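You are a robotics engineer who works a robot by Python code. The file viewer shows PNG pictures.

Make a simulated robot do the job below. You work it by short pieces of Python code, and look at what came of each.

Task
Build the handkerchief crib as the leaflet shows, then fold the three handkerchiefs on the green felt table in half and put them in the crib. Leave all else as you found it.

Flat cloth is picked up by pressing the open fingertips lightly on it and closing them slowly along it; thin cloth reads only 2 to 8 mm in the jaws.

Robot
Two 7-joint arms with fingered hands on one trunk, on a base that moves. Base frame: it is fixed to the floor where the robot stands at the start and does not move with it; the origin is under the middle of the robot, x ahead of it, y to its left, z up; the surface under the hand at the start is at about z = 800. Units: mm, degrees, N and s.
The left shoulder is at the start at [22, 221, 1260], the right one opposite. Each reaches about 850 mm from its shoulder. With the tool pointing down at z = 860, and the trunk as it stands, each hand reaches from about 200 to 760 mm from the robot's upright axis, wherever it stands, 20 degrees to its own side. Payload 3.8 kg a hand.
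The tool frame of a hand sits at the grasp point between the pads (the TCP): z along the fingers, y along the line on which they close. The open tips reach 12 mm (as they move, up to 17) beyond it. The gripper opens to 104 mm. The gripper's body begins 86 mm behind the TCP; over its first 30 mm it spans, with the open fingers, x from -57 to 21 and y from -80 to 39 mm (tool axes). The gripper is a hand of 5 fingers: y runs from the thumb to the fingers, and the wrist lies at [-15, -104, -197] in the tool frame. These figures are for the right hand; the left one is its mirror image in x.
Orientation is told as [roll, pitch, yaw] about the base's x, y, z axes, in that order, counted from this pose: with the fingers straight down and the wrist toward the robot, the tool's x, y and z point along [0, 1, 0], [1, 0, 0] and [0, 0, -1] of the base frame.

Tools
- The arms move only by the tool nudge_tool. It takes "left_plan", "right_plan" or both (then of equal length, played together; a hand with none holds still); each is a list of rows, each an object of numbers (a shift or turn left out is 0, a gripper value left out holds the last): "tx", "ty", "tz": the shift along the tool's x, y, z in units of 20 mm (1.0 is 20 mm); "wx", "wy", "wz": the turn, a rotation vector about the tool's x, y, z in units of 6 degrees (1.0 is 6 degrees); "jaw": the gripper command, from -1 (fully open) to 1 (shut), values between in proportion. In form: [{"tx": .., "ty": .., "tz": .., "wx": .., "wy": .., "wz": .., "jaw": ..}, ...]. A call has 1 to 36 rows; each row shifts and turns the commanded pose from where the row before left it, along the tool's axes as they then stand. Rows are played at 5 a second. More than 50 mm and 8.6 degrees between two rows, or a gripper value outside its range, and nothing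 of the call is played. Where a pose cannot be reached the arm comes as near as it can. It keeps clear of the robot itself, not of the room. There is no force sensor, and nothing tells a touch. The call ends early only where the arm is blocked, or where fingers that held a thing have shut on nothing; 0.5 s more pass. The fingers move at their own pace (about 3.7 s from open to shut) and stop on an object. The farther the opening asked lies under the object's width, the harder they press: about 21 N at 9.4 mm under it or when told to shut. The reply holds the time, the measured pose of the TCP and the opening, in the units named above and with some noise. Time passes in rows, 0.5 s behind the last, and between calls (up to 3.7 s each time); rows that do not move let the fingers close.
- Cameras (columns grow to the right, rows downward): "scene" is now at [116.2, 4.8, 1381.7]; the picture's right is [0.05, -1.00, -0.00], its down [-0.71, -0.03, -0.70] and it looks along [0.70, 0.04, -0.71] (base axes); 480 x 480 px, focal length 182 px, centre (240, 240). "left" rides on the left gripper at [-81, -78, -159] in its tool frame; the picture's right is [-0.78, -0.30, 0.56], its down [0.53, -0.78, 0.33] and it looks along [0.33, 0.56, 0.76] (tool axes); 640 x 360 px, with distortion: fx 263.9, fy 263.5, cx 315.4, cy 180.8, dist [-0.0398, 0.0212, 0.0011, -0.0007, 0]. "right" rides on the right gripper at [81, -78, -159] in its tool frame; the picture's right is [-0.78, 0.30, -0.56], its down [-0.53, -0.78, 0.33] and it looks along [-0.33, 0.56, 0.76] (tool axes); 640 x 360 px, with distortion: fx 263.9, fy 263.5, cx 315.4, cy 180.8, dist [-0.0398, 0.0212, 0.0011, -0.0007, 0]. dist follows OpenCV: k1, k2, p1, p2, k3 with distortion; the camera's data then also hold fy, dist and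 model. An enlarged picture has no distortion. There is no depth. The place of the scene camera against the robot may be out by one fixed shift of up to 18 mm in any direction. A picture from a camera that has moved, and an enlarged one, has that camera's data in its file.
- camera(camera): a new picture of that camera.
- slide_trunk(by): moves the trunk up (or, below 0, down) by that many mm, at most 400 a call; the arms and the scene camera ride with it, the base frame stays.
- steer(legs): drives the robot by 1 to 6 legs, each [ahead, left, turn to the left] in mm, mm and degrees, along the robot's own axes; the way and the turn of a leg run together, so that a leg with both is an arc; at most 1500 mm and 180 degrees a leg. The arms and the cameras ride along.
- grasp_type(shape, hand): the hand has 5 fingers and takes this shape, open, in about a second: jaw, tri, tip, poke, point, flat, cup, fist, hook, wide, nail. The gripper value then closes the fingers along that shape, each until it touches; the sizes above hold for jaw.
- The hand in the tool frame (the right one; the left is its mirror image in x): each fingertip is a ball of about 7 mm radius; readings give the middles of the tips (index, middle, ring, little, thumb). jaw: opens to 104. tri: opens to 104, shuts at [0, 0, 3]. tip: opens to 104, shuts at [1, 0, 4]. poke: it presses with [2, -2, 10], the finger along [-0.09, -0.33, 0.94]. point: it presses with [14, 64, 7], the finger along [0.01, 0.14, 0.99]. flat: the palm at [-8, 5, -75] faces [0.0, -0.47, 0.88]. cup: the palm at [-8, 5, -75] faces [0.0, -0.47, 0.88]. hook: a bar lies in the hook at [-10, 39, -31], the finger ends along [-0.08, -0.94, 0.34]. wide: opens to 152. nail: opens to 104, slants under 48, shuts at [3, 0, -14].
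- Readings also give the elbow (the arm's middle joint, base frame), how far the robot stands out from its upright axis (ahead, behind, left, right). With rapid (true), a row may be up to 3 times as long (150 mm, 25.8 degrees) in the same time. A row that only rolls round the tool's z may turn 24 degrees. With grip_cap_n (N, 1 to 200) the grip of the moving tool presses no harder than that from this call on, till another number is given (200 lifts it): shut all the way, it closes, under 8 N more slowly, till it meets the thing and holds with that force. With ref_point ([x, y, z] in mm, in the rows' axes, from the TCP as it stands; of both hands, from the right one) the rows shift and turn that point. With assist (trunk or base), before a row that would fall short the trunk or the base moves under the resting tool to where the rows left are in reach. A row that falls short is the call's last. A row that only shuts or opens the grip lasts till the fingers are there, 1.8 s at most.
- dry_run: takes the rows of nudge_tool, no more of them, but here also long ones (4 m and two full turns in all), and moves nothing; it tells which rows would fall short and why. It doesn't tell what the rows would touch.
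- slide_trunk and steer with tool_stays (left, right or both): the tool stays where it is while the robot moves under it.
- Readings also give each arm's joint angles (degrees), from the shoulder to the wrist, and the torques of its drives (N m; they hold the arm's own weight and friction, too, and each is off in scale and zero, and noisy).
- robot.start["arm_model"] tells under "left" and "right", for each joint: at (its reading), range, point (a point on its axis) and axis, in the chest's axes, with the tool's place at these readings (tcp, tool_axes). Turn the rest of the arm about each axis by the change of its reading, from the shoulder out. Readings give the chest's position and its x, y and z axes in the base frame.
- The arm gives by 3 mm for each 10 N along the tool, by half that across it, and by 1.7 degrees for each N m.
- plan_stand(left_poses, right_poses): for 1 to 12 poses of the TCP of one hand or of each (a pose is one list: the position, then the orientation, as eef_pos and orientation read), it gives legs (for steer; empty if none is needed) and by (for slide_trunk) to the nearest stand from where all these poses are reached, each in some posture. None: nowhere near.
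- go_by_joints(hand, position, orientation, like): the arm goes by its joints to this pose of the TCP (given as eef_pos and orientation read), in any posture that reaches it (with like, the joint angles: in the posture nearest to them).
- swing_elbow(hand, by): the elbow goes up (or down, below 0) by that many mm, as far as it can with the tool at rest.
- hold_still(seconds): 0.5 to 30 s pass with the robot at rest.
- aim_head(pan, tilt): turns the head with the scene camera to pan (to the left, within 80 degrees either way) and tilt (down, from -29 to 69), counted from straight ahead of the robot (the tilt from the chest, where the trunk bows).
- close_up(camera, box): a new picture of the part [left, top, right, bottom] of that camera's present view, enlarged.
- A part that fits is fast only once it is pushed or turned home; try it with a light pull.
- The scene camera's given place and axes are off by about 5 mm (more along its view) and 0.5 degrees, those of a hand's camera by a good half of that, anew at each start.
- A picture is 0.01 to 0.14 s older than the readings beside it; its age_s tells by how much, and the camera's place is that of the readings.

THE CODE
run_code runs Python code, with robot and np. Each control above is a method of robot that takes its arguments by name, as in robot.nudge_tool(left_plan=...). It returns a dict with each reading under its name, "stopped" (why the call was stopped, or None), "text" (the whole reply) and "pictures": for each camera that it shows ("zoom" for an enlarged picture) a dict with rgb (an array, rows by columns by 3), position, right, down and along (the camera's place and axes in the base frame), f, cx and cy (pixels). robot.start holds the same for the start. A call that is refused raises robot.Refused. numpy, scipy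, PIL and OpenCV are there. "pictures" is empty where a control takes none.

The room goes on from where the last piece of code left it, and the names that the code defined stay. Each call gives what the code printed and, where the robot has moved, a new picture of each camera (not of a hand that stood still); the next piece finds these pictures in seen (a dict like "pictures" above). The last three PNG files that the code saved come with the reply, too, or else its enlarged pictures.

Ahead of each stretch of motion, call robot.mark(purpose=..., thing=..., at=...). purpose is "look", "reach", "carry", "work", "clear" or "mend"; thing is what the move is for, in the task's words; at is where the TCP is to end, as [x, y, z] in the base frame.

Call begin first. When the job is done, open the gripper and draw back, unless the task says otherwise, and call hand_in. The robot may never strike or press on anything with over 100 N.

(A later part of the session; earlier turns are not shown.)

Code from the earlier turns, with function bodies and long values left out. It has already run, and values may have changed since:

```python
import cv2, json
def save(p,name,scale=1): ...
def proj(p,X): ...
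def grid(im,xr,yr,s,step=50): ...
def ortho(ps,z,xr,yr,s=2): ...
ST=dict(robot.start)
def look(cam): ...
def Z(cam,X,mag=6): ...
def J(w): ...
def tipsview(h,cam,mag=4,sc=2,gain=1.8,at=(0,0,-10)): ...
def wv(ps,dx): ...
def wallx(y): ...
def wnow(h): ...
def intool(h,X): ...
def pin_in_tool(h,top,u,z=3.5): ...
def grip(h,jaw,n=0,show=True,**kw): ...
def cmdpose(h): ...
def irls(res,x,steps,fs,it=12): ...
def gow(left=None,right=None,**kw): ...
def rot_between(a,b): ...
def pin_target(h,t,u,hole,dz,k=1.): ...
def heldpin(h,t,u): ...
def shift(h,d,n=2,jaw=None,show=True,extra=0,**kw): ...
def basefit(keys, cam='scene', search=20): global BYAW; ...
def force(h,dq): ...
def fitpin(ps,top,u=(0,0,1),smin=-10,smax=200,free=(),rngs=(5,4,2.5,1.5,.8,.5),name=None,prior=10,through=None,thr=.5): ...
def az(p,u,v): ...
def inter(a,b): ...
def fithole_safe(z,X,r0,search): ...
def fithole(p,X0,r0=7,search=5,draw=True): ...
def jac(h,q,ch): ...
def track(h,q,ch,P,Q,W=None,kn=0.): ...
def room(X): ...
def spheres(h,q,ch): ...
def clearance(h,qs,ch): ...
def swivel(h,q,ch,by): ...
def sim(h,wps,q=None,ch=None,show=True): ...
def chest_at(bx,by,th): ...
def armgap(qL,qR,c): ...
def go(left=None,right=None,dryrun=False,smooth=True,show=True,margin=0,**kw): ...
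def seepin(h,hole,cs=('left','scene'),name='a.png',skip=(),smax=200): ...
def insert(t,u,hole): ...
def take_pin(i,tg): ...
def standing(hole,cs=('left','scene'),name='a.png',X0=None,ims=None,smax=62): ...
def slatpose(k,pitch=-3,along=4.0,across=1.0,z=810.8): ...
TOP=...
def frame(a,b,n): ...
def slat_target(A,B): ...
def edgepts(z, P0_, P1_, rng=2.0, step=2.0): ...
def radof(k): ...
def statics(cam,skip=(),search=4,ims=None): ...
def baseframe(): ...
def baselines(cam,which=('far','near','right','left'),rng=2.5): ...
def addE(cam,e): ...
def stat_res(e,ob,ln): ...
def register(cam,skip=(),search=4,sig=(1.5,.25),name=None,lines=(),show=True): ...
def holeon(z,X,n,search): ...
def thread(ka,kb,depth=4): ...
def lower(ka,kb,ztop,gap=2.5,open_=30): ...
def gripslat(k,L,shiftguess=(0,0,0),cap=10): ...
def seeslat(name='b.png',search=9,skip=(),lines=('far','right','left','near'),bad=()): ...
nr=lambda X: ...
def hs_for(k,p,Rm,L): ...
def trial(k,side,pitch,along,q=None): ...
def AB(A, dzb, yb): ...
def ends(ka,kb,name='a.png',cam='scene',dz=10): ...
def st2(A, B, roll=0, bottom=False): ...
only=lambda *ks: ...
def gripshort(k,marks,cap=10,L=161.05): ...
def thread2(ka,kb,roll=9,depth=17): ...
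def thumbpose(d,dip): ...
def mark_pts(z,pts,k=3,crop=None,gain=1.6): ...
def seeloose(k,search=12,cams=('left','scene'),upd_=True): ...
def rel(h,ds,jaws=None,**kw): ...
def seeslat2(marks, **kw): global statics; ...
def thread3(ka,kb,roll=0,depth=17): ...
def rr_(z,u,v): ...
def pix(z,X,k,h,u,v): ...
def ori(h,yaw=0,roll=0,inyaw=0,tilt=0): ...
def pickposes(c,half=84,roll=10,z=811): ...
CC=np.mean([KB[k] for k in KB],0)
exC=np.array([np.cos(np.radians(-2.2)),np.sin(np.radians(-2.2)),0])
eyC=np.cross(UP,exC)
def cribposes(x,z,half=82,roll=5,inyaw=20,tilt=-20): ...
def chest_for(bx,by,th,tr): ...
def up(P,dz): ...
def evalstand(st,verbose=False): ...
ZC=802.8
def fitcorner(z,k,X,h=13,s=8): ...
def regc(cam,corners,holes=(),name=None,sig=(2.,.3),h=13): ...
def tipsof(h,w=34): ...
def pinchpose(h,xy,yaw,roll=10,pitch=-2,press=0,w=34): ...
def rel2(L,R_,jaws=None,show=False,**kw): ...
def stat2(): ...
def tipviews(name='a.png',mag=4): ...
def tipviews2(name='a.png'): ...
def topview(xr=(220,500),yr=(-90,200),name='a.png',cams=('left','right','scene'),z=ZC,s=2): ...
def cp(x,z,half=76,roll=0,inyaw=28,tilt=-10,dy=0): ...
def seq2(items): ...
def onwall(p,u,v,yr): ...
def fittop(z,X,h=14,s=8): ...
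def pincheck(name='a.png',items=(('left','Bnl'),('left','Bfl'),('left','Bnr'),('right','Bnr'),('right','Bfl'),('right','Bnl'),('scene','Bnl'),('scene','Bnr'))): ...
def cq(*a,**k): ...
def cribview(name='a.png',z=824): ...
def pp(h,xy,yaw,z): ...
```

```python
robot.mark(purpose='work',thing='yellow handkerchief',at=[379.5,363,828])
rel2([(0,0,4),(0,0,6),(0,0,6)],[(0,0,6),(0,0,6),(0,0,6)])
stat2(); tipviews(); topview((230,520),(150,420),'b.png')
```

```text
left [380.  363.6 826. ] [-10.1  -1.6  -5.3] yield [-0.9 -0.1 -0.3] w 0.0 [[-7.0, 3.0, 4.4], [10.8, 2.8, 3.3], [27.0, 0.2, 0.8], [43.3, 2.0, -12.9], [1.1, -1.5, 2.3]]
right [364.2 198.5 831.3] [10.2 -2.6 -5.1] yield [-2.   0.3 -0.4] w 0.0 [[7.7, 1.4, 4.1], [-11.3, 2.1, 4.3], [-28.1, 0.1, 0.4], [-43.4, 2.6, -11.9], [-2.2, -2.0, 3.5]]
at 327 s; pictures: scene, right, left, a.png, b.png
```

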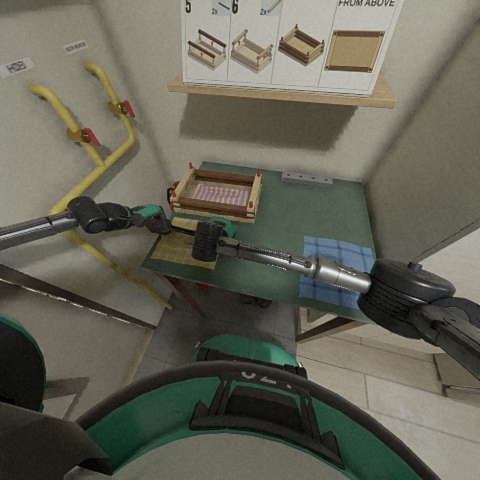

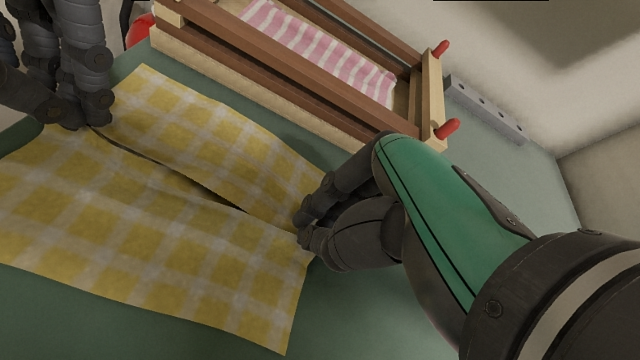

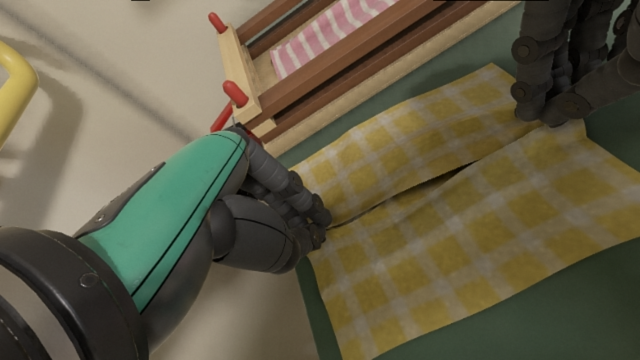

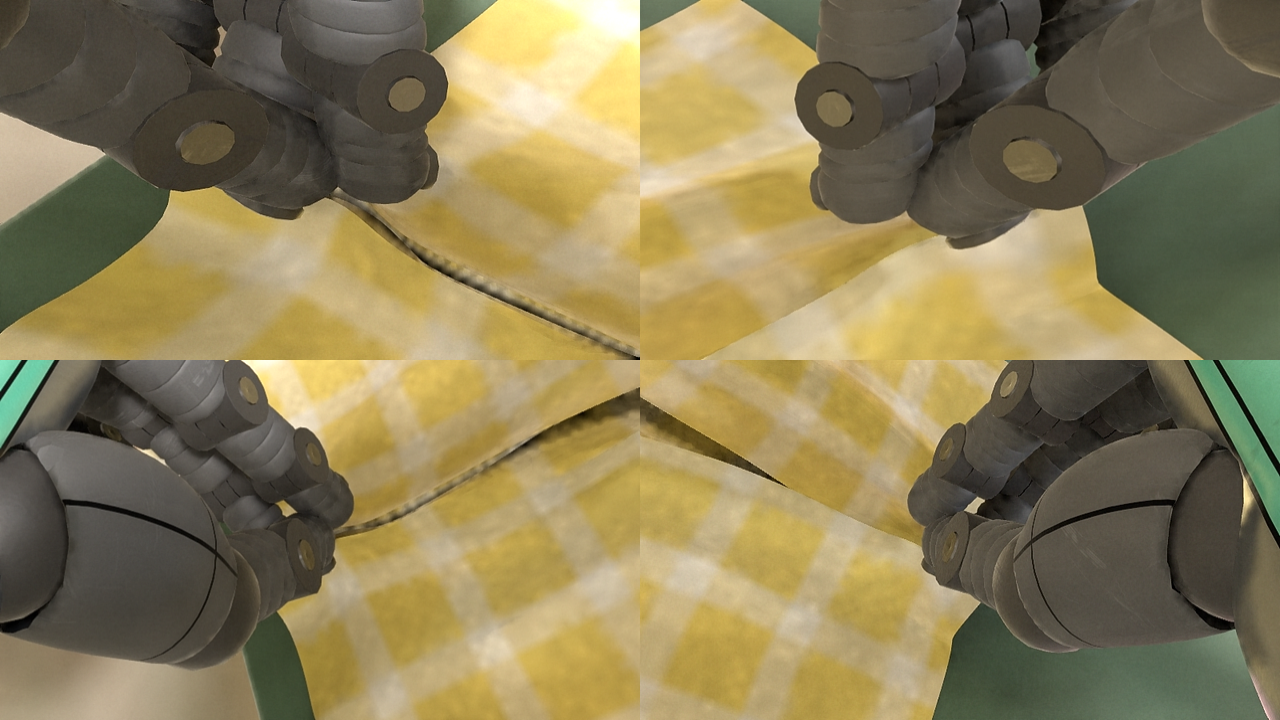

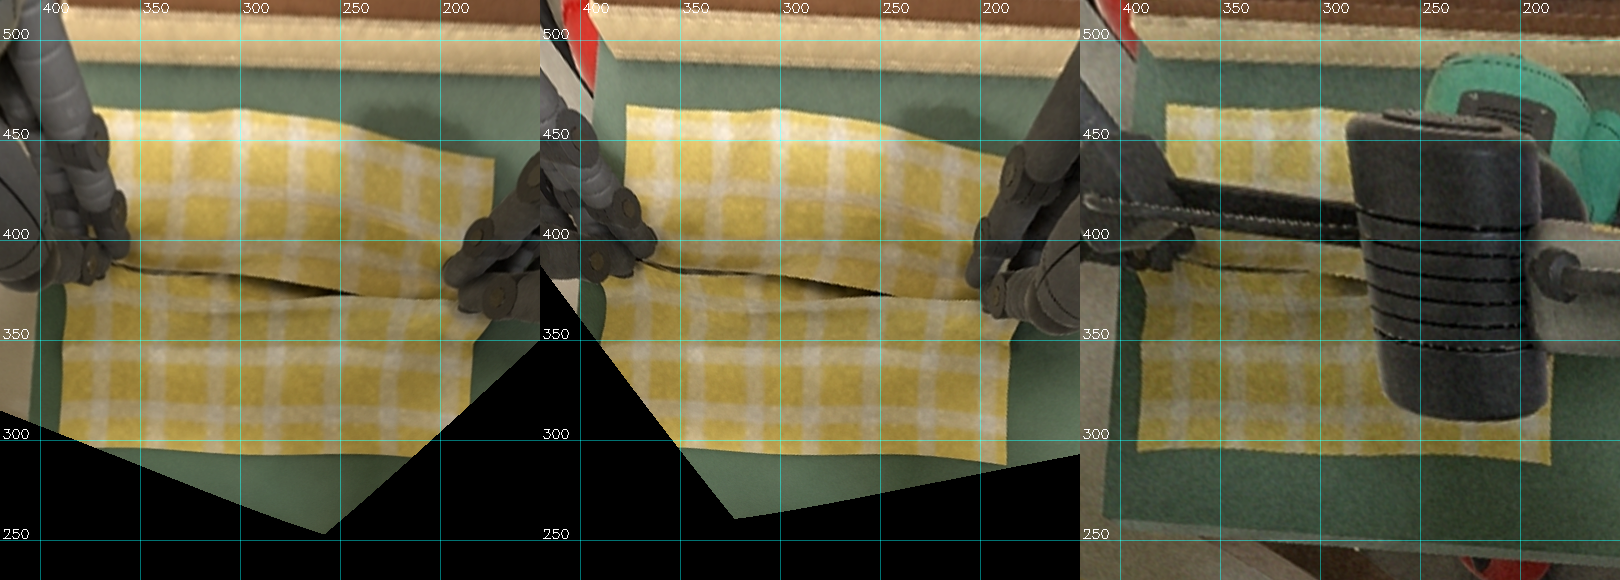

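```python
vl=look('left'); vr=look('right')
xr=(330,430); yr=(170,400)
ims=[]
for z in (803,808,813,818):
    a=ortho([vl],z,xr,yr,3); b=ortho([vr],z,xr,yr,3)
    ims.append(np.hstack([grid(a,xr,yr,3,20),grid(b,xr,yr,3,20)]))
save(np.clip(np.vstack(ims)*1.3,0,255).astype(np.uint8),'a.png',1)
tipviews('b.png',mag=6)
print(ZC)
```

```text
802.8
at 327 s; pictures: a.png, b.png
```

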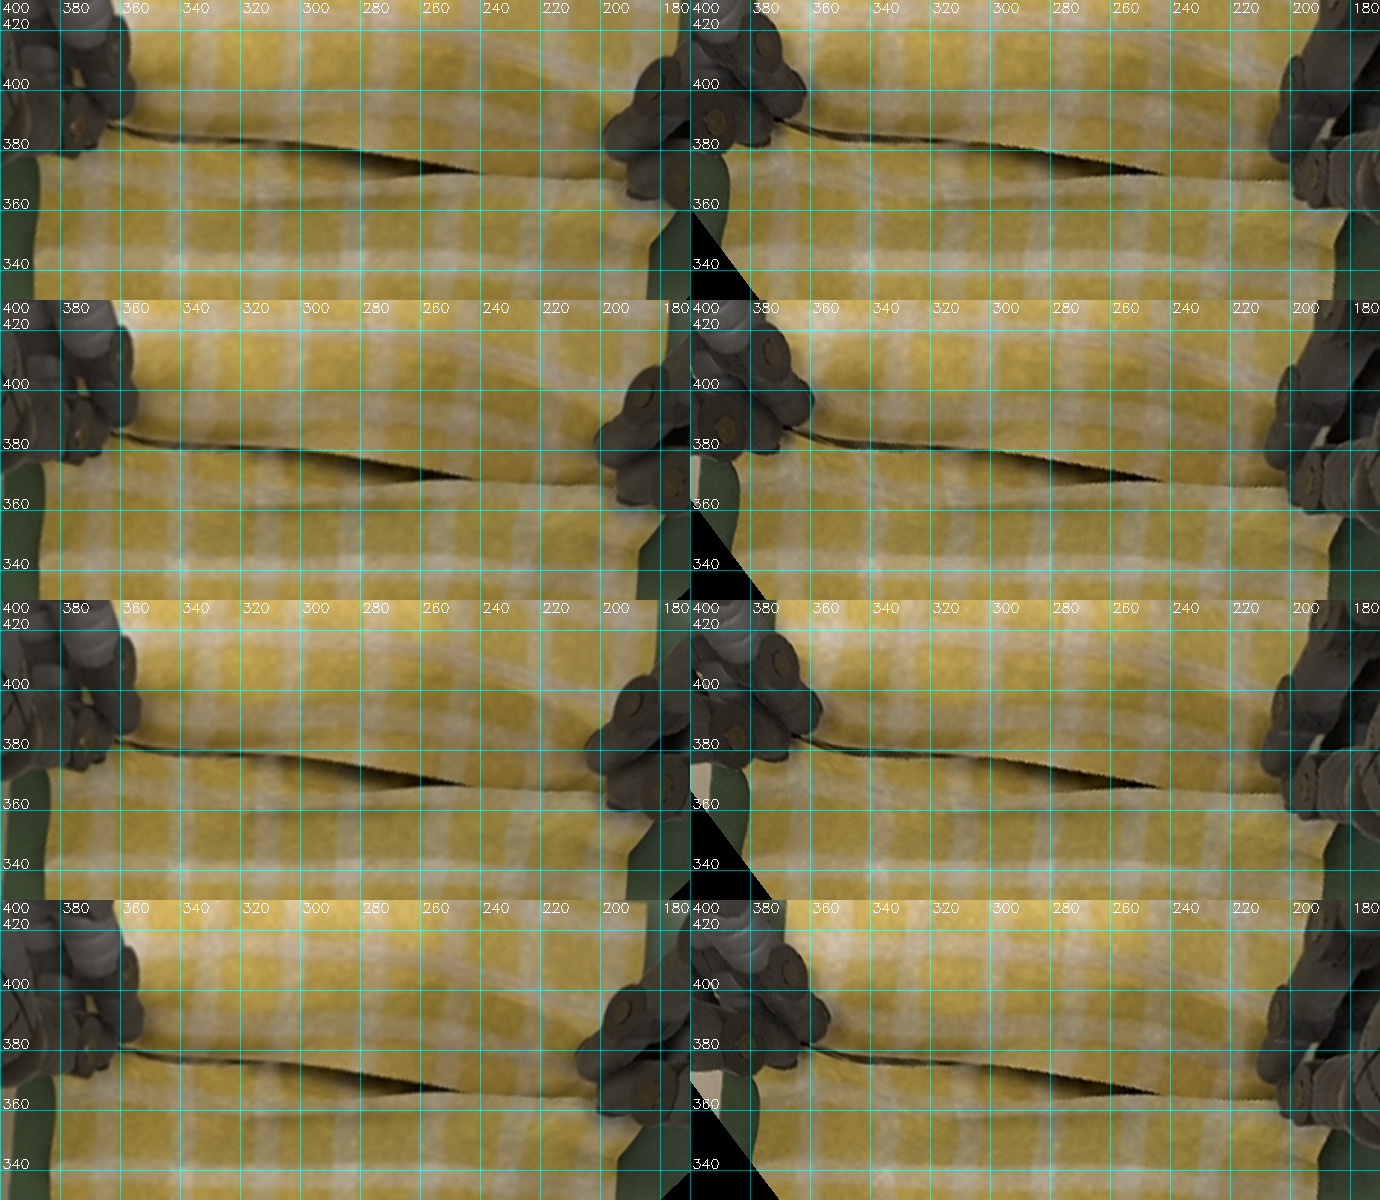

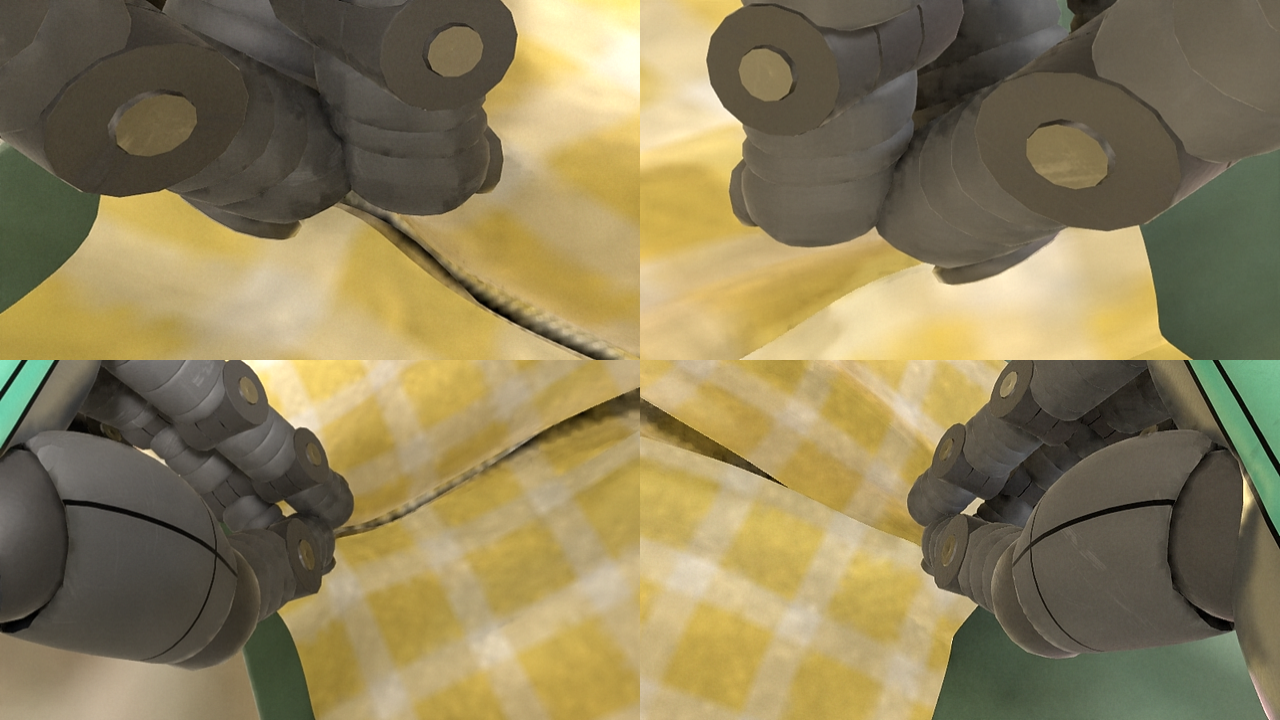

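```python
robot.mark(purpose='mend',thing='yellow handkerchief',at=[380,363.6,828])
rel2([(0,0,2),(0,0,0),(0,0,0),(0,0,0)],[(0,0,1),(0,0,0),(0,0,0),(0,0,0)],jaws=[J(38),None,None,None])
stat2(); tipviews()
def sweep(xr,yr,zs=np.arange(799,835,1.),s=2,win=21):
    vl=look('left'); vr=look('right'); best=None
    S=[]
    for z in zs:
        a=ortho([vl],z,xr,yr,s).astype(np.float32); b=ortho([vr],z,xr,yr,s).astype(np.float32)
        f=lambda i:cv2.GaussianBlur(i[...,2]/(i.sum(2)+1),(0,0),1.0)
        a=f(a); b=f(b); bl=lambda i:cv2.blur(i,(win*2+1,win//2+1))
        ma,mb=bl(a),bl(b); n=(bl(a*b)-ma*mb)/np.sqrt(np.maximum((bl(a*a)-ma*ma)*(bl(b*b)-mb*mb),1e-14)); S.append(n)
    S=np.array(S); return zs[S.argmax(0)],S.max(0)
xr=(290,480); yr=(170,400)
H,Sx=sweep(xr,yr)
for y in (345,320,280,240,218):
    c=int((yr[1]-y)*2); print(y,[(x,int(H[int((xr[1]-x)*2),c])) for x in range(330,425,6)])
topview((230,520),(150,420),'b.png')
```

```text
left [380.  363.8 827.5] [-10.   -1.5  -5.3] yield [ 0.7 -0.2 -1. ] w 36.7 [[-6.1, 26.8, 4.7], [10.3, 27.1, 4.4], [28.5, 26.1, -0.1], [41.8, 27.8, -12.0], [-0.2, -26.2, 2.7]]
right [364.3 198.7 833. ] [10.2 -2.5 -5.1] yield [-0.6  0.5  0.5] w 35.9 [[5.7, 26.5, 5.5], [-10.9, 25.4, 4.3], [-27.7, 26.7, 0.8], [-42.5, 27.4, -12.0], [0.6, -27.0, 2.8]]
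345 [(330, 803), (336, 804), (342, 806), (348, 805), (354, 804), (360, 803), (366, 804), (372, 808), (378, 810), (384, 810), (390, 803), (396, 803), (402, 804), (408, 805), (414, 805), (420, 805)]
320 [(330, 804), (336, 806), (342, 808), (348, 807), (354, 804), (360, 804), (366, 808), (372, 813), (378, 806), (384, 809), (390, 804), (396, 803), (402, 804), (408, 806), (414, 808), (420, 807)]
280 [(330, 805), (336, 807), (342, 809), (348, 807), (354, 805), (360, 805), (366, 811), (372, 808), (378, 811), (384, 807), (390, 805), (396, 804), (402, 804), (408, 808), (414, 808), (420, 805)]
240 [(330, 805), (336, 806), (342, 808), (348, 807), (354, 805), (360, 805), (366, 805), (372, 812), (378, 807), (384, 805), (390, 806), (396, 805), (402, 807), (408, 809), (414, 808), (420, 804)]
218 [(330, 805), (336, 805), (342, 807), (348, 806), (354, 805), (360, 808), (366, 811), (372, 811), (378, 809), (384, 807), (390, 805), (396, 808), (402, 809), (408, 807), (414, 804), (420, 804)]
at 328 s; pictures: scene, right, left, a.png, b.png
```

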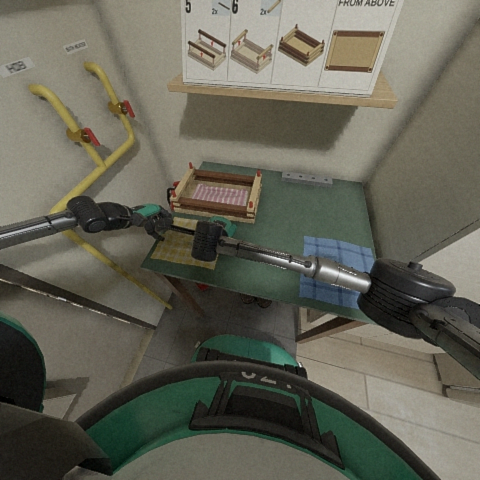

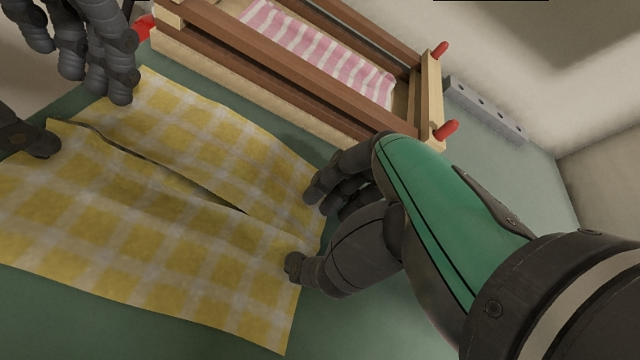

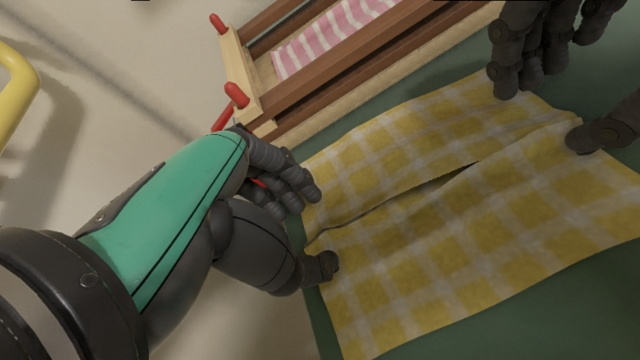

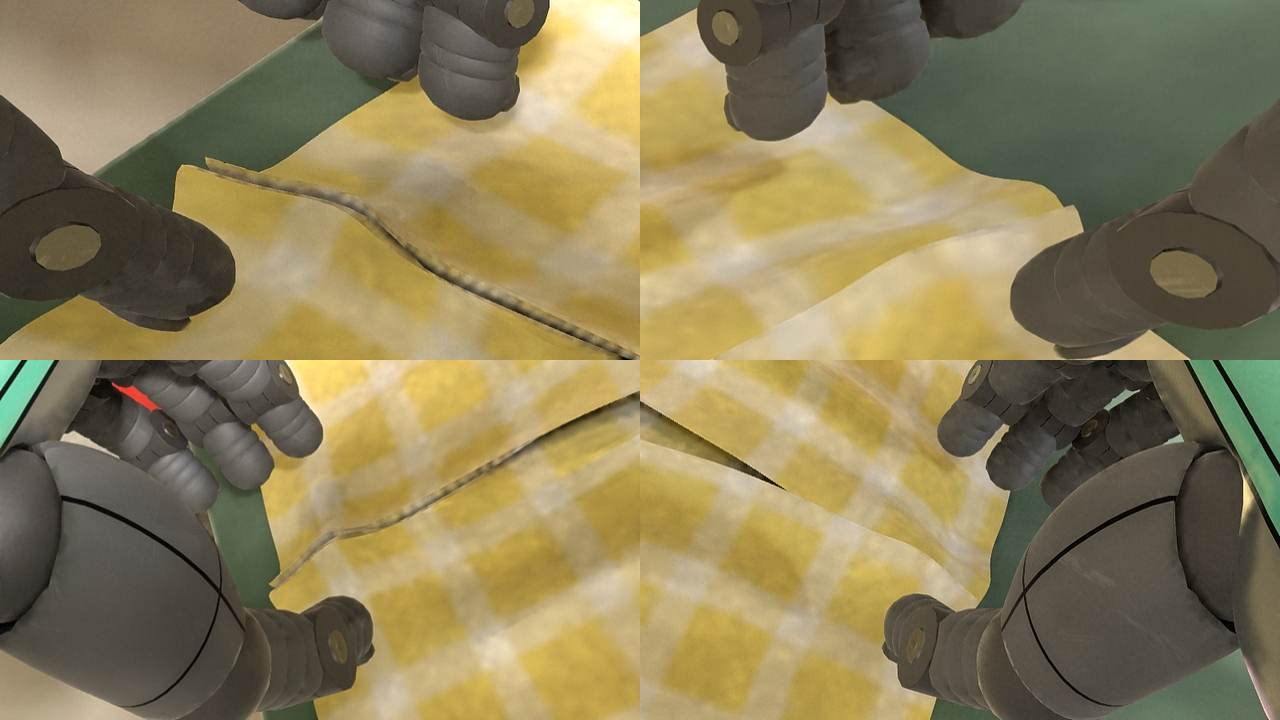

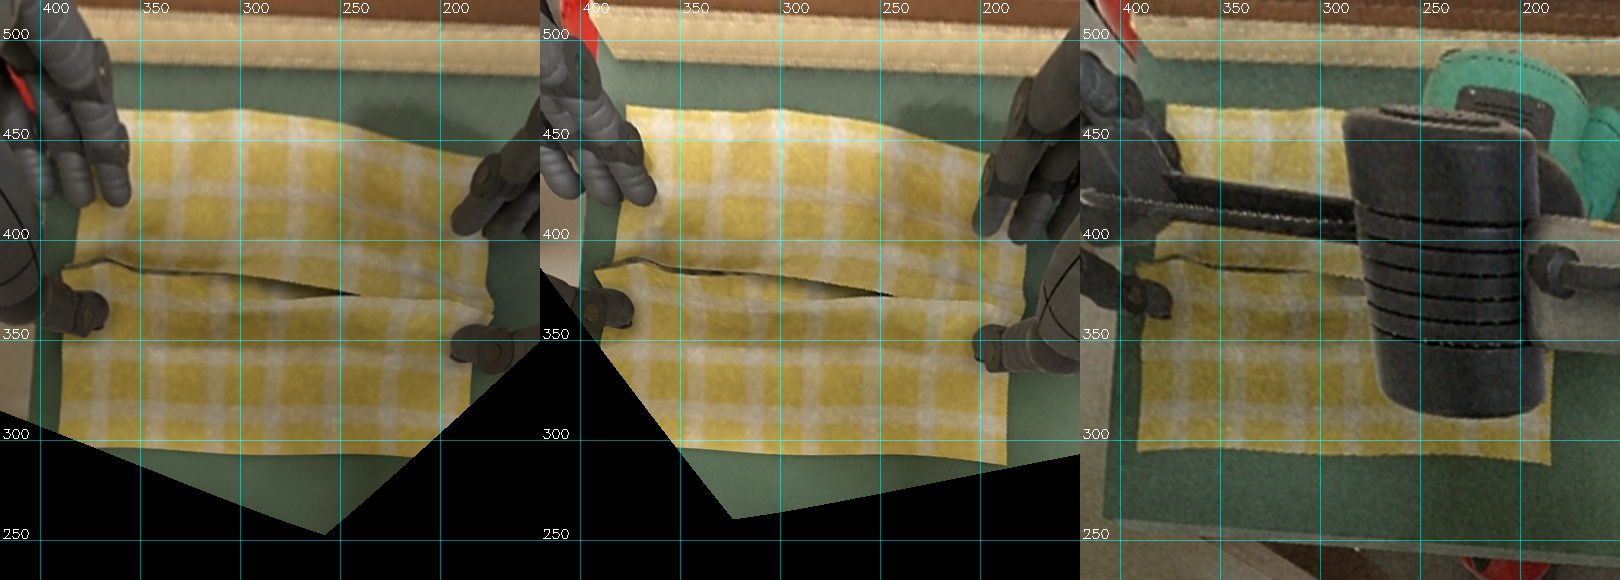

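```python
robot.mark(purpose='mend',thing='yellow handkerchief',at=[383.5,363.4,813])
rel2([(2,-.2,-2),(1.5,-.1,-3),(0,0,-5),(0,0,-4),(0,0,-2.4)],[(3.5,-.3,-2),(2.5,-.2,-3),(0,0,-6),(0,0,-4),(0,0,-2.5)],jaws=[J(24),None,None,None,None])
stat2(); tipviews()
```

```text
left [383.2 363.1 812.1] [-10.   -1.6  -5.3] yield [-0.1 -0.6  0.1] w 23.0 [[-5.7, 19.8, 3.6], [10.1, 18.5, 3.8], [28.5, 20.3, 0.1], [42.1, 22.3, -11.8], [-0.2, -20.3, 3.2]]
right [370.8 197.6 816. ] [10.2 -2.6 -5.1] yield [ 0.2 -0.3  1. ] w 23.4 [[6.0, 19.1, 3.7], [-11.7, 18.6, 4.2], [-27.9, 20.5, 1.4], [-41.7, 21.9, -12.5], [-0.4, -20.1, 2.6]]
at 330 s; pictures: scene, right, left, a.png
```

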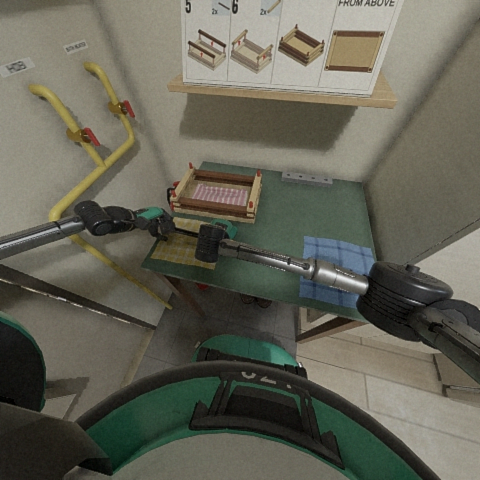

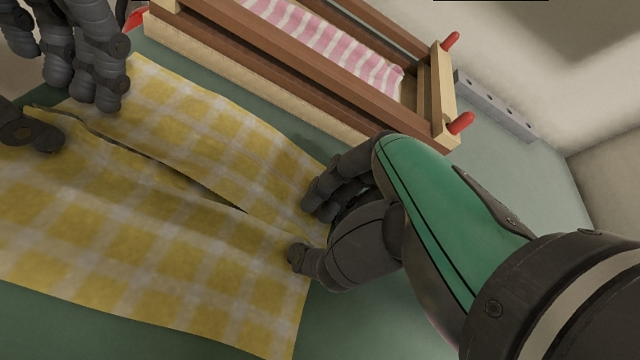

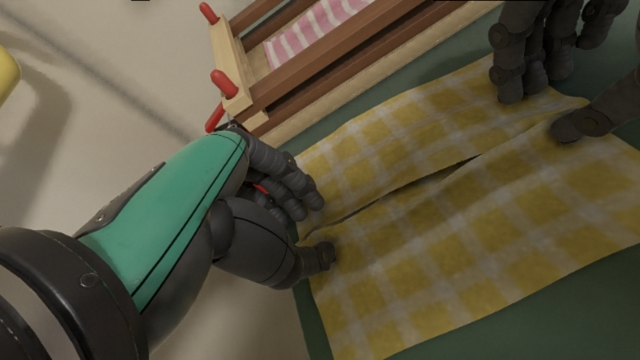

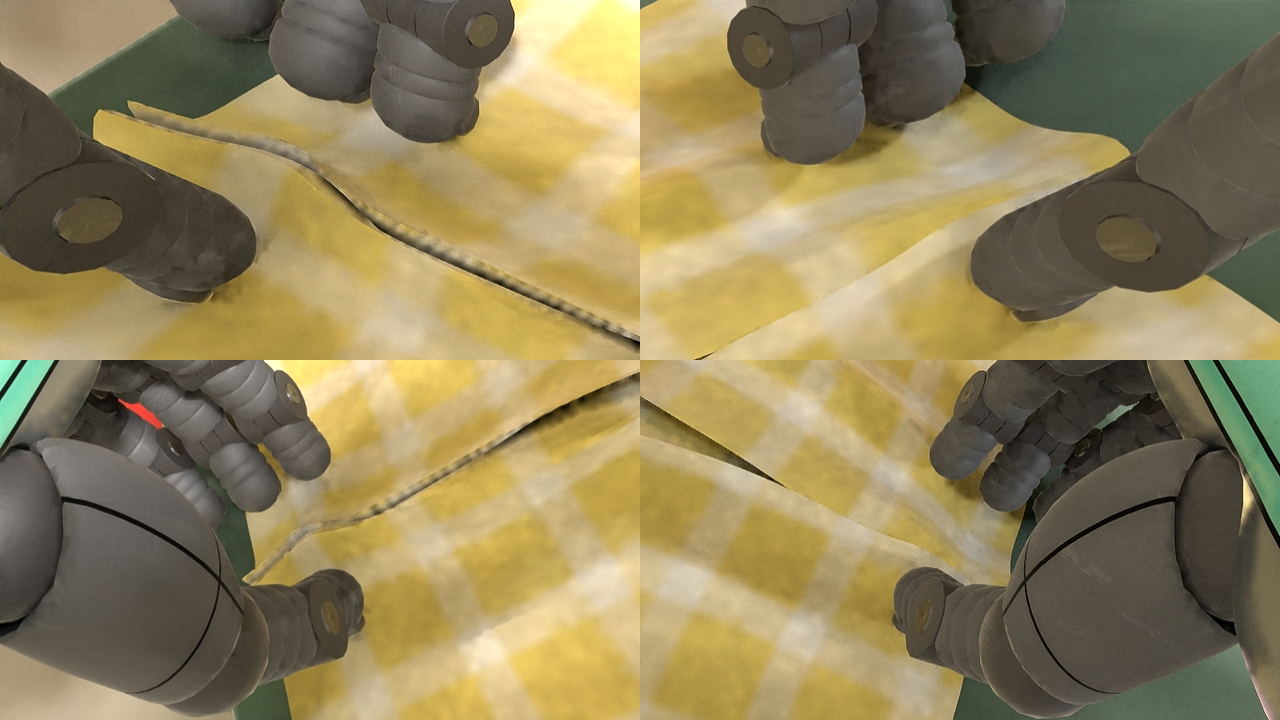

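```python
rel2([(0,0,-0.6),(0,0,0),(0,0,0)],[(0,0,-0.6),(0,0,0),(0,0,0)],jaws=[None,1,None],grip_cap_n=10)
stat2(); tipviews(mag=5)
```

```text
left [382.9 362.6 813.4] [-10.1  -1.6  -5.3] yield [-0.1 -0.9  2.2] w 0.0 [[-7.1, 5.0, 5.2], [11.1, 4.5, 4.8], [27.5, 0.0, 1.0], [41.9, 1.6, -12.1], [-0.1, -6.1, 3.9]]
right [369.7 198.3 817.1] [10.4 -2.6 -5. ] yield [-0.9  1.1  2.7] w 0.0 [[5.5, 3.8, 3.6], [-10.4, 4.1, 4.0], [-28.2, 0.3, 0.3], [-42.3, 1.9, -11.5], [-0.2, -7.2, 4.1]]
at 332 s; pictures: scene, right, left, a.png
```

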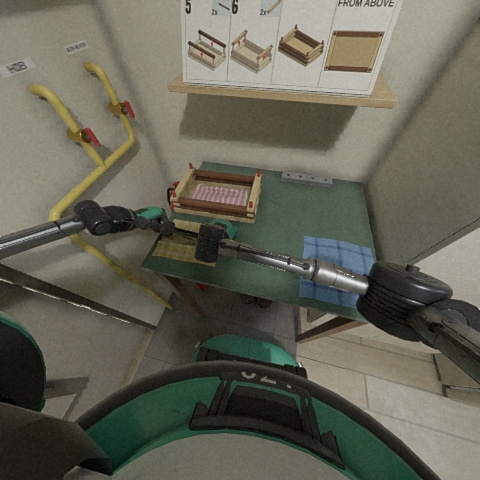

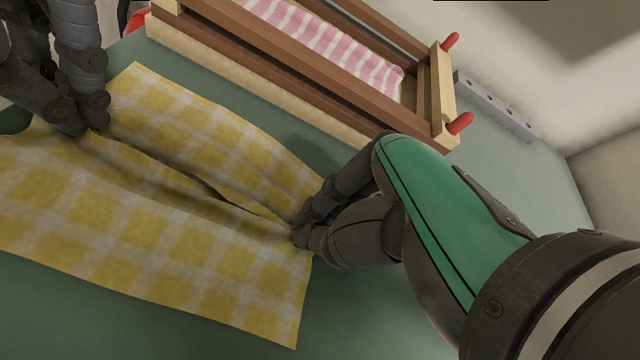

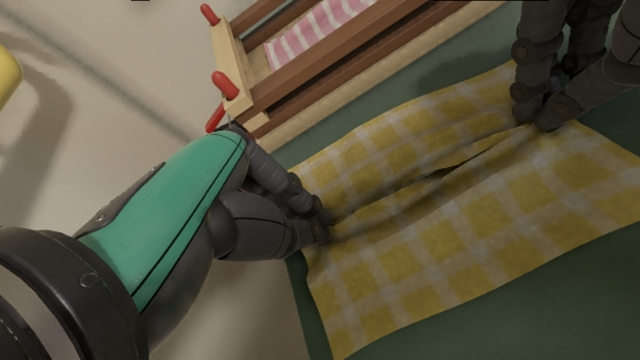

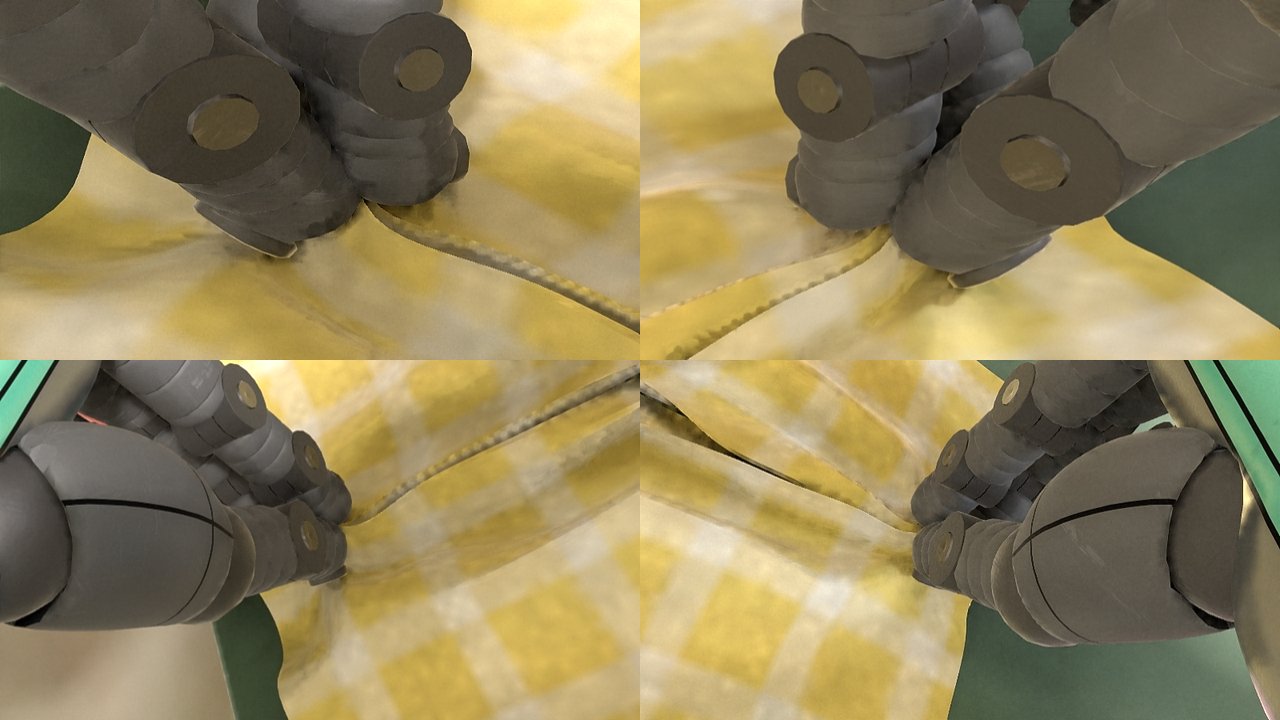

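```python
robot.mark(purpose='work',thing='yellow handkerchief',at=[383,363,845])
rel2([(0,0,4),(0,0,7),(0,0,10),(0,0,12)],[(0,0,5),(0,0,7),(0,0,10),(0,0,12)])
stat2(); tipviews(mag=4)
```

```text
left [383.6 363.4 844.2] [-10.1  -1.5  -5.3] yield [ 0.1 -0.1 -0.1] w 0.0 [[-5.2, 4.3, 3.9], [11.1, 4.5, 4.8], [27.5, 0.0, 1.0], [41.9, 1.6, -12.1], [-0.9, -5.7, 4.1]]
right [370.5 198.1 848.5] [10.2 -2.6 -5. ] yield [-0.2  0.4 -0. ] w 0.0 [[7.2, 1.7, 4.6], [-10.3, 5.0, 5.1], [-28.2, 0.3, 0.3], [-42.3, 1.9, -11.5], [0.0, -3.8, 2.8]]
at 336 s; pictures: scene, right, left, a.png
```

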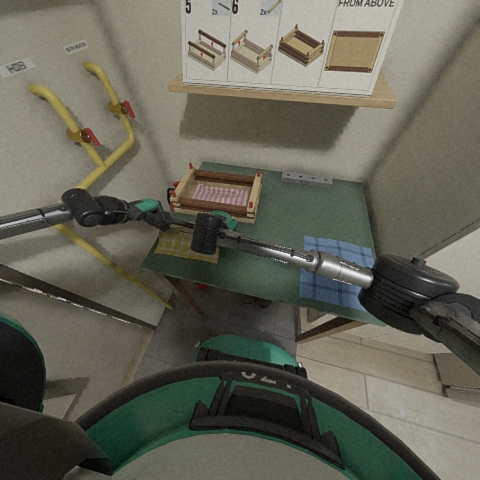

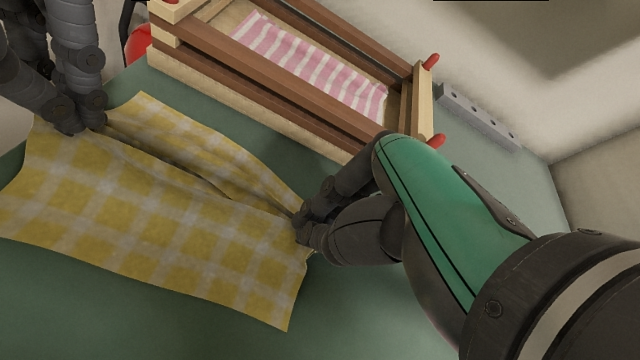

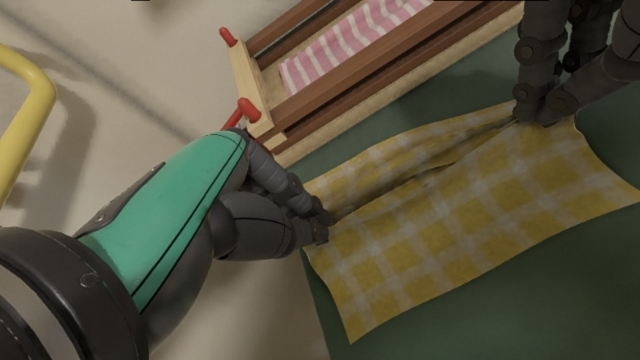

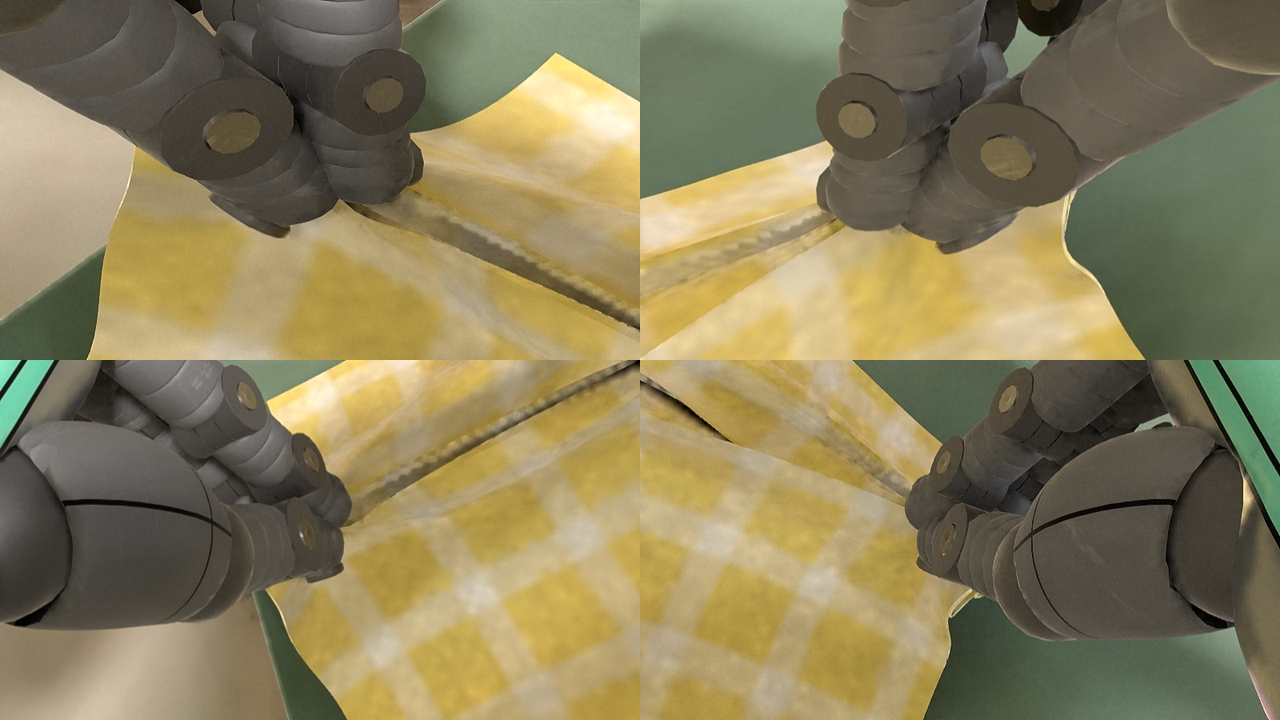

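```python
def fpts(h,w=0):
    s=1 if h=='left' else -1; o=w/2
    ch=[[(42,2+o,-12,7.5),(45,18+o*.8,-33,9),(48,26+o*.4,-60,10)],[(27.5,1+o,1,7.5),(29,18+o*.8,-23,9),(31,31+o*.4,-50,10)],[(11,4+o,4,7.5),(11,22+o*.8,-20,9),(12,35+o*.4,-50,10)],[(-6,4+o,4,7.5),(-7,22+o*.8,-20,9),(-9,35+o*.4,-50,10)],[(0,-6-o,4,7.5),(0,-22-o*.8,-16,10),(3,-38-o*.5,-42,16)]]
    out=[]
    for k,c in enumerate(ch):
        c=np.array(c,float)
        for a,b in((c[0],c[1]),(c[1],c[2])):
            for t in np.linspace(0,1,5): p=a+(b-a)*t; out.append([p[0]*s,p[1],p[2],p[3],k])
    return np.array(out)
def cribclear(h,p,R,w=0):
    F=fpts(h,w); X=p+F[:,:3]@R.T; d=X-np.r_[CC[:2],0]; U=np.c_[d@exC,d@eyC,X[:,2]]
    B={'near':([-90,-145,800],[-69.3,145,858]),'far':([69.3,-145,800],[90,145,858]),'L':([-92,122,800],[92,143,870]),'R':([-92,-143,800],[92,-122,870])}
    for k,t in TOP.items():
        if k.startswith('B'):
            dd=np.array(t)-np.r_[CC[:2],0]; u=np.array([dd@exC,dd@eyC]); B[k]=([u[0]-5,u[1]-5,800],[u[0]+5,u[1]+5,892])
    o={}
    for k,(lo,hi) in B.items():
        dd=np.linalg.norm(np.maximum(np.maximum(np.array(lo)-U,U-np.array(hi)),0),axis=1)-F[:,3]; j=dd.argmin(); o[k]=(round(float(dd[j]),1),int(F[j,4]))
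    return dict(sorted(o.items(),key=lambda kv:kv[1][0])[:2])
print(TOP,CC,exC,eyC)
print('pink',[cribclear(h,*cp(603,839,76,0,28,-13)[h],w=20) for h in('left','right')])
for half in(79,81):
  for iy in(28,36,44):
    for roll in(0,-4):
        P=cp(606,848,half,roll,iy,-13); print(half,iy,roll,cribclear('left',*P['left'],w=0),cribclear('left',*P['left'],w=20))
```

```text
{'Bfl': array([664.6, 359.3, 892.2]), 'Bnl': array([505.3, 366.7, 892.2]), 'Bfr': array([653.2,  95.7, 892.2]), 'Bnr': array([493.8, 102.8, 892.2])} [579.19 231.19 822.2 ] [ 1.   -0.04  0.  ] [ 0.04  1.   -0.  ]
pink [{'L': (7.0, 0), 'far': (9.2, 1)}, {'R': (7.0, 0), 'far': (9.6, 1)}]
79 28 0 {'L': (-0.6, 0), 'far': (16.1, 1)} {'L': (4.0, 0), 'far': (9.5, 1)}
79 28 -4 {'L': (0.2, 0), 'far': (17.5, 1)} {'L': (4.9, 0), 'far': (11.0, 1)}
79 36 0 {'L': (2.7, 0), 'far': (13.5, 0)} {'L': (3.1, 4), 'far': (7.5, 0)}
79 36 -4 {'L': (3.5, 0), 'far': (15.3, 1)} {'L': (4.9, 4), 'far': (9.1, 1)}
79 44 0 {'L': (3.6, 4), 'far': (10.1, 0)} {'L': (0.6, 4), 'far': (5.7, 0)}
79 44 -4 {'L': (5.0, 4), 'far': (12.6, 0)} {'L': (1.8, 4), 'far': (7.6, 1)}
81 28 0 {'L': (-2.6, 0), 'Bfl': (15.1, 0)} {'L': (2.0, 0), 'far': (9.5, 1)}
81 28 -4 {'L': (-1.8, 0), 'far': (17.5, 1)} {'L': (2.9, 0), 'far': (11.0, 1)}
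81 36 0 {'L': (0.7, 0), 'far': (13.5, 0)} {'L': (1.6, 4), 'far': (7.5, 0)}
81 36 -4 {'L': (1.5, 0), 'far': (15.3, 1)} {'L': (3.3, 4), 'far': (9.1, 1)}
81 44 0 {'L': (2.2, 4), 'far': (10.1, 0)} {'L': (-1.1, 4), 'far': (5.7, 0)}
81 44 -4 {'L': (3.4, 4), 'far': (12.6, 0)} {'L': (0.4, 4), 'far': (7.6, 1)}
at 336 s; pictures: none, as the robot has not moved
```

```python
W=seq2([(cp(382,905,82,9,8,-4,36),5),(cp(430,910,80.5,2,25,-8,2),4),(cp(520,891,79,-2,34,-10),6)])
gow(**W,dryrun=True)
W2=seq2([(cp(382,905,82,9,8,-4,36),5),(cp(430,910,80.5,2,25,-8,2),4),(cp(520,891,79,-2,34,-10),6),(cq(562,872,79,-3,35,-11),3),(cq(588,858,79,-3,35,-13),3),(cq(605,848,79,-3,35,-13),3)])
gow(**W2,dryrun=True)
```

```text
left rows 16 {'leftwall': (16, 'elbow', 2)}
right rows 16 {}
arm gap (13, 'cam', 'cam')
every row is in reach
left fingertips at the last pose, as now bent (base frame): [[520.0, 304.0, 887.0], [530.0, 317.0, 888.0], [535.0, 333.0, 894.0], [542.0, 344.0, 909.0], [516.0, 314.0, 887.0]]
right fingertips at the last pose, as now bent (base frame): [[517.0, 160.0, 887.0], [529.0, 146.0, 889.0], [533.0, 129.0, 896.0], [539.0, 119.0, 910.0], [516.0, 151.0, 888.0]]
left rows 25 {'leftwall': (16, 'elbow', 2)}
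right rows 25 {}
arm gap (13, 'cam', 'cam')
every row is in reach
left fingertips at the last pose, as now bent (base frame): [[605.0, 299.0, 844.0], [615.0, 312.0, 846.0], [621.0, 328.0, 852.0], [627.0, 339.0, 868.0], [602.0, 309.0, 844.0]]
right fingertips at the last pose, as now bent (base frame): [[601.0, 159.0, 844.0], [613.0, 146.0, 847.0], [617.0, 129.0, 854.0], [623.0, 119.0, 869.0], [600.0, 150.0, 845.0]]
at 342 s; pictures: scene
```

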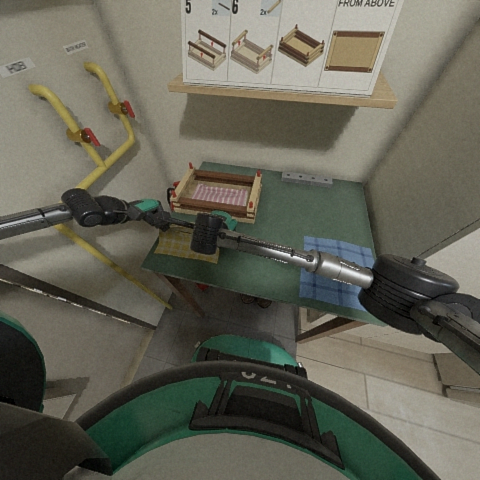

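```python
robot.mark(purpose='carry',thing='yellow handkerchief',at=[520,312,891])
gow(**W,grip_cap_n=12)
stat2(); print(ST['left_elbow'],ST['right_elbow']); pincheck('a.png')
```

```text
left rows 16 {'leftwall': (16, 'elbow', 2)}
right rows 16 {}
arm gap (13, 'cam', 'cam')
t 346.6 stopped None
left [519.5, 310.2, 891.0] [7.5, -8.6, -36.7] w 0.0 q [-53.0, 135.2, 19.6, 95.9, 64.4, 1.9, 39.5] elb [179.0, 462.9, 1294.0]
right [518.5, 153.0, 892.7] [-7.8, -7.9, 32.1] w 0.0 q [70.9, 9.5, -81.2, 78.5, 30.8, -58.5, 43.0] elb [247.9, -197.2, 1088.8]
left [523.6 312.3 891.3] [  7.6  -8.5 -36.5] yield [ 0.8 -0.7 -0.5] w 0.0 [[-6.1, 4.6, 5.1], [11.0, 3.8, 6.5], [27.5, 0.0, 1.0], [41.9, 1.6, -12.1], [1.3, -2.4, 4.3]]
right [517.2 152.6 893. ] [-7.6 -8.3 31.9] yield [ 0.2 -0.8 -0.3] w 0.0 [[5.5, 1.3, 3.9], [-10.3, 5.0, 5.1], [-28.2, 0.3, 0.3], [-42.3, 1.9, -11.5], [-1.3, -4.4, 3.6]]
[179.0, 462.9, 1294.0] [247.9, -197.2, 1088.8]
at 350 s; pictures: scene, right, left, a.png
```

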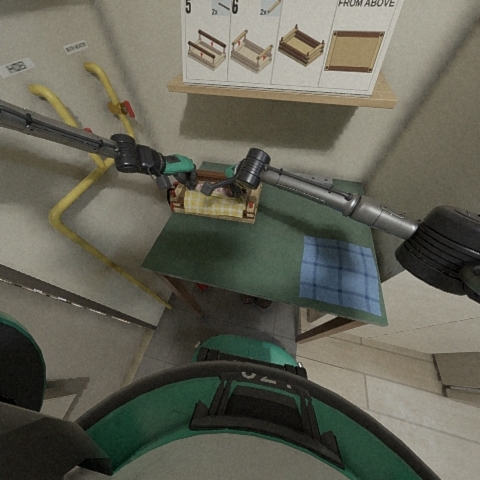

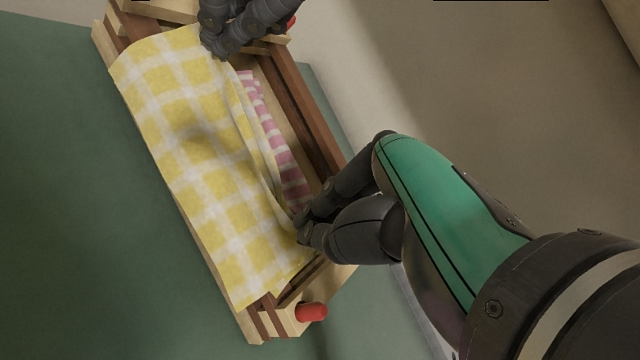

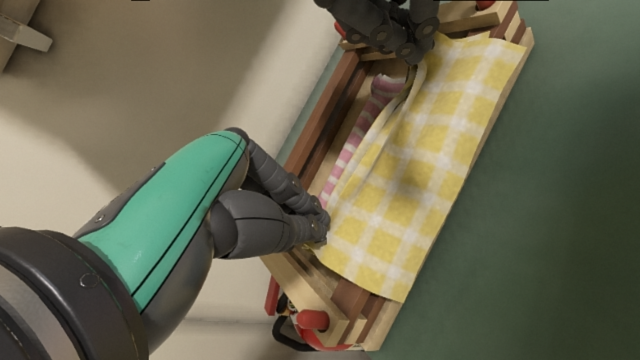

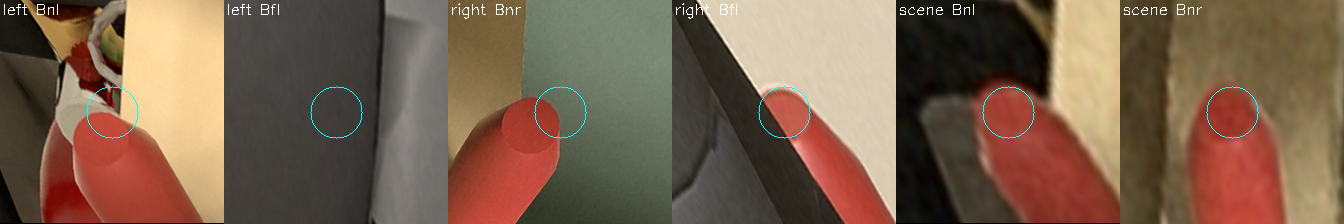

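```python
for c,k in(('left','Bnl'),('right','Bnr'),('right','Bfl')):
    look(c); z=Z(c,TOP[k],5); print(c,k,z['rgb'].shape,proj(z,TOP[k]))
    globals()['z_'+c+k]=z
cribview('b.png',z=858)
```

```text
left Bnl (358, 640, 3) [320.09 177.49]
right Bnr (358, 640, 3) [318.81 177.98]
right Bfl (358, 640, 3) [320.63  83.19]
at 355 s; pictures: b.png
```

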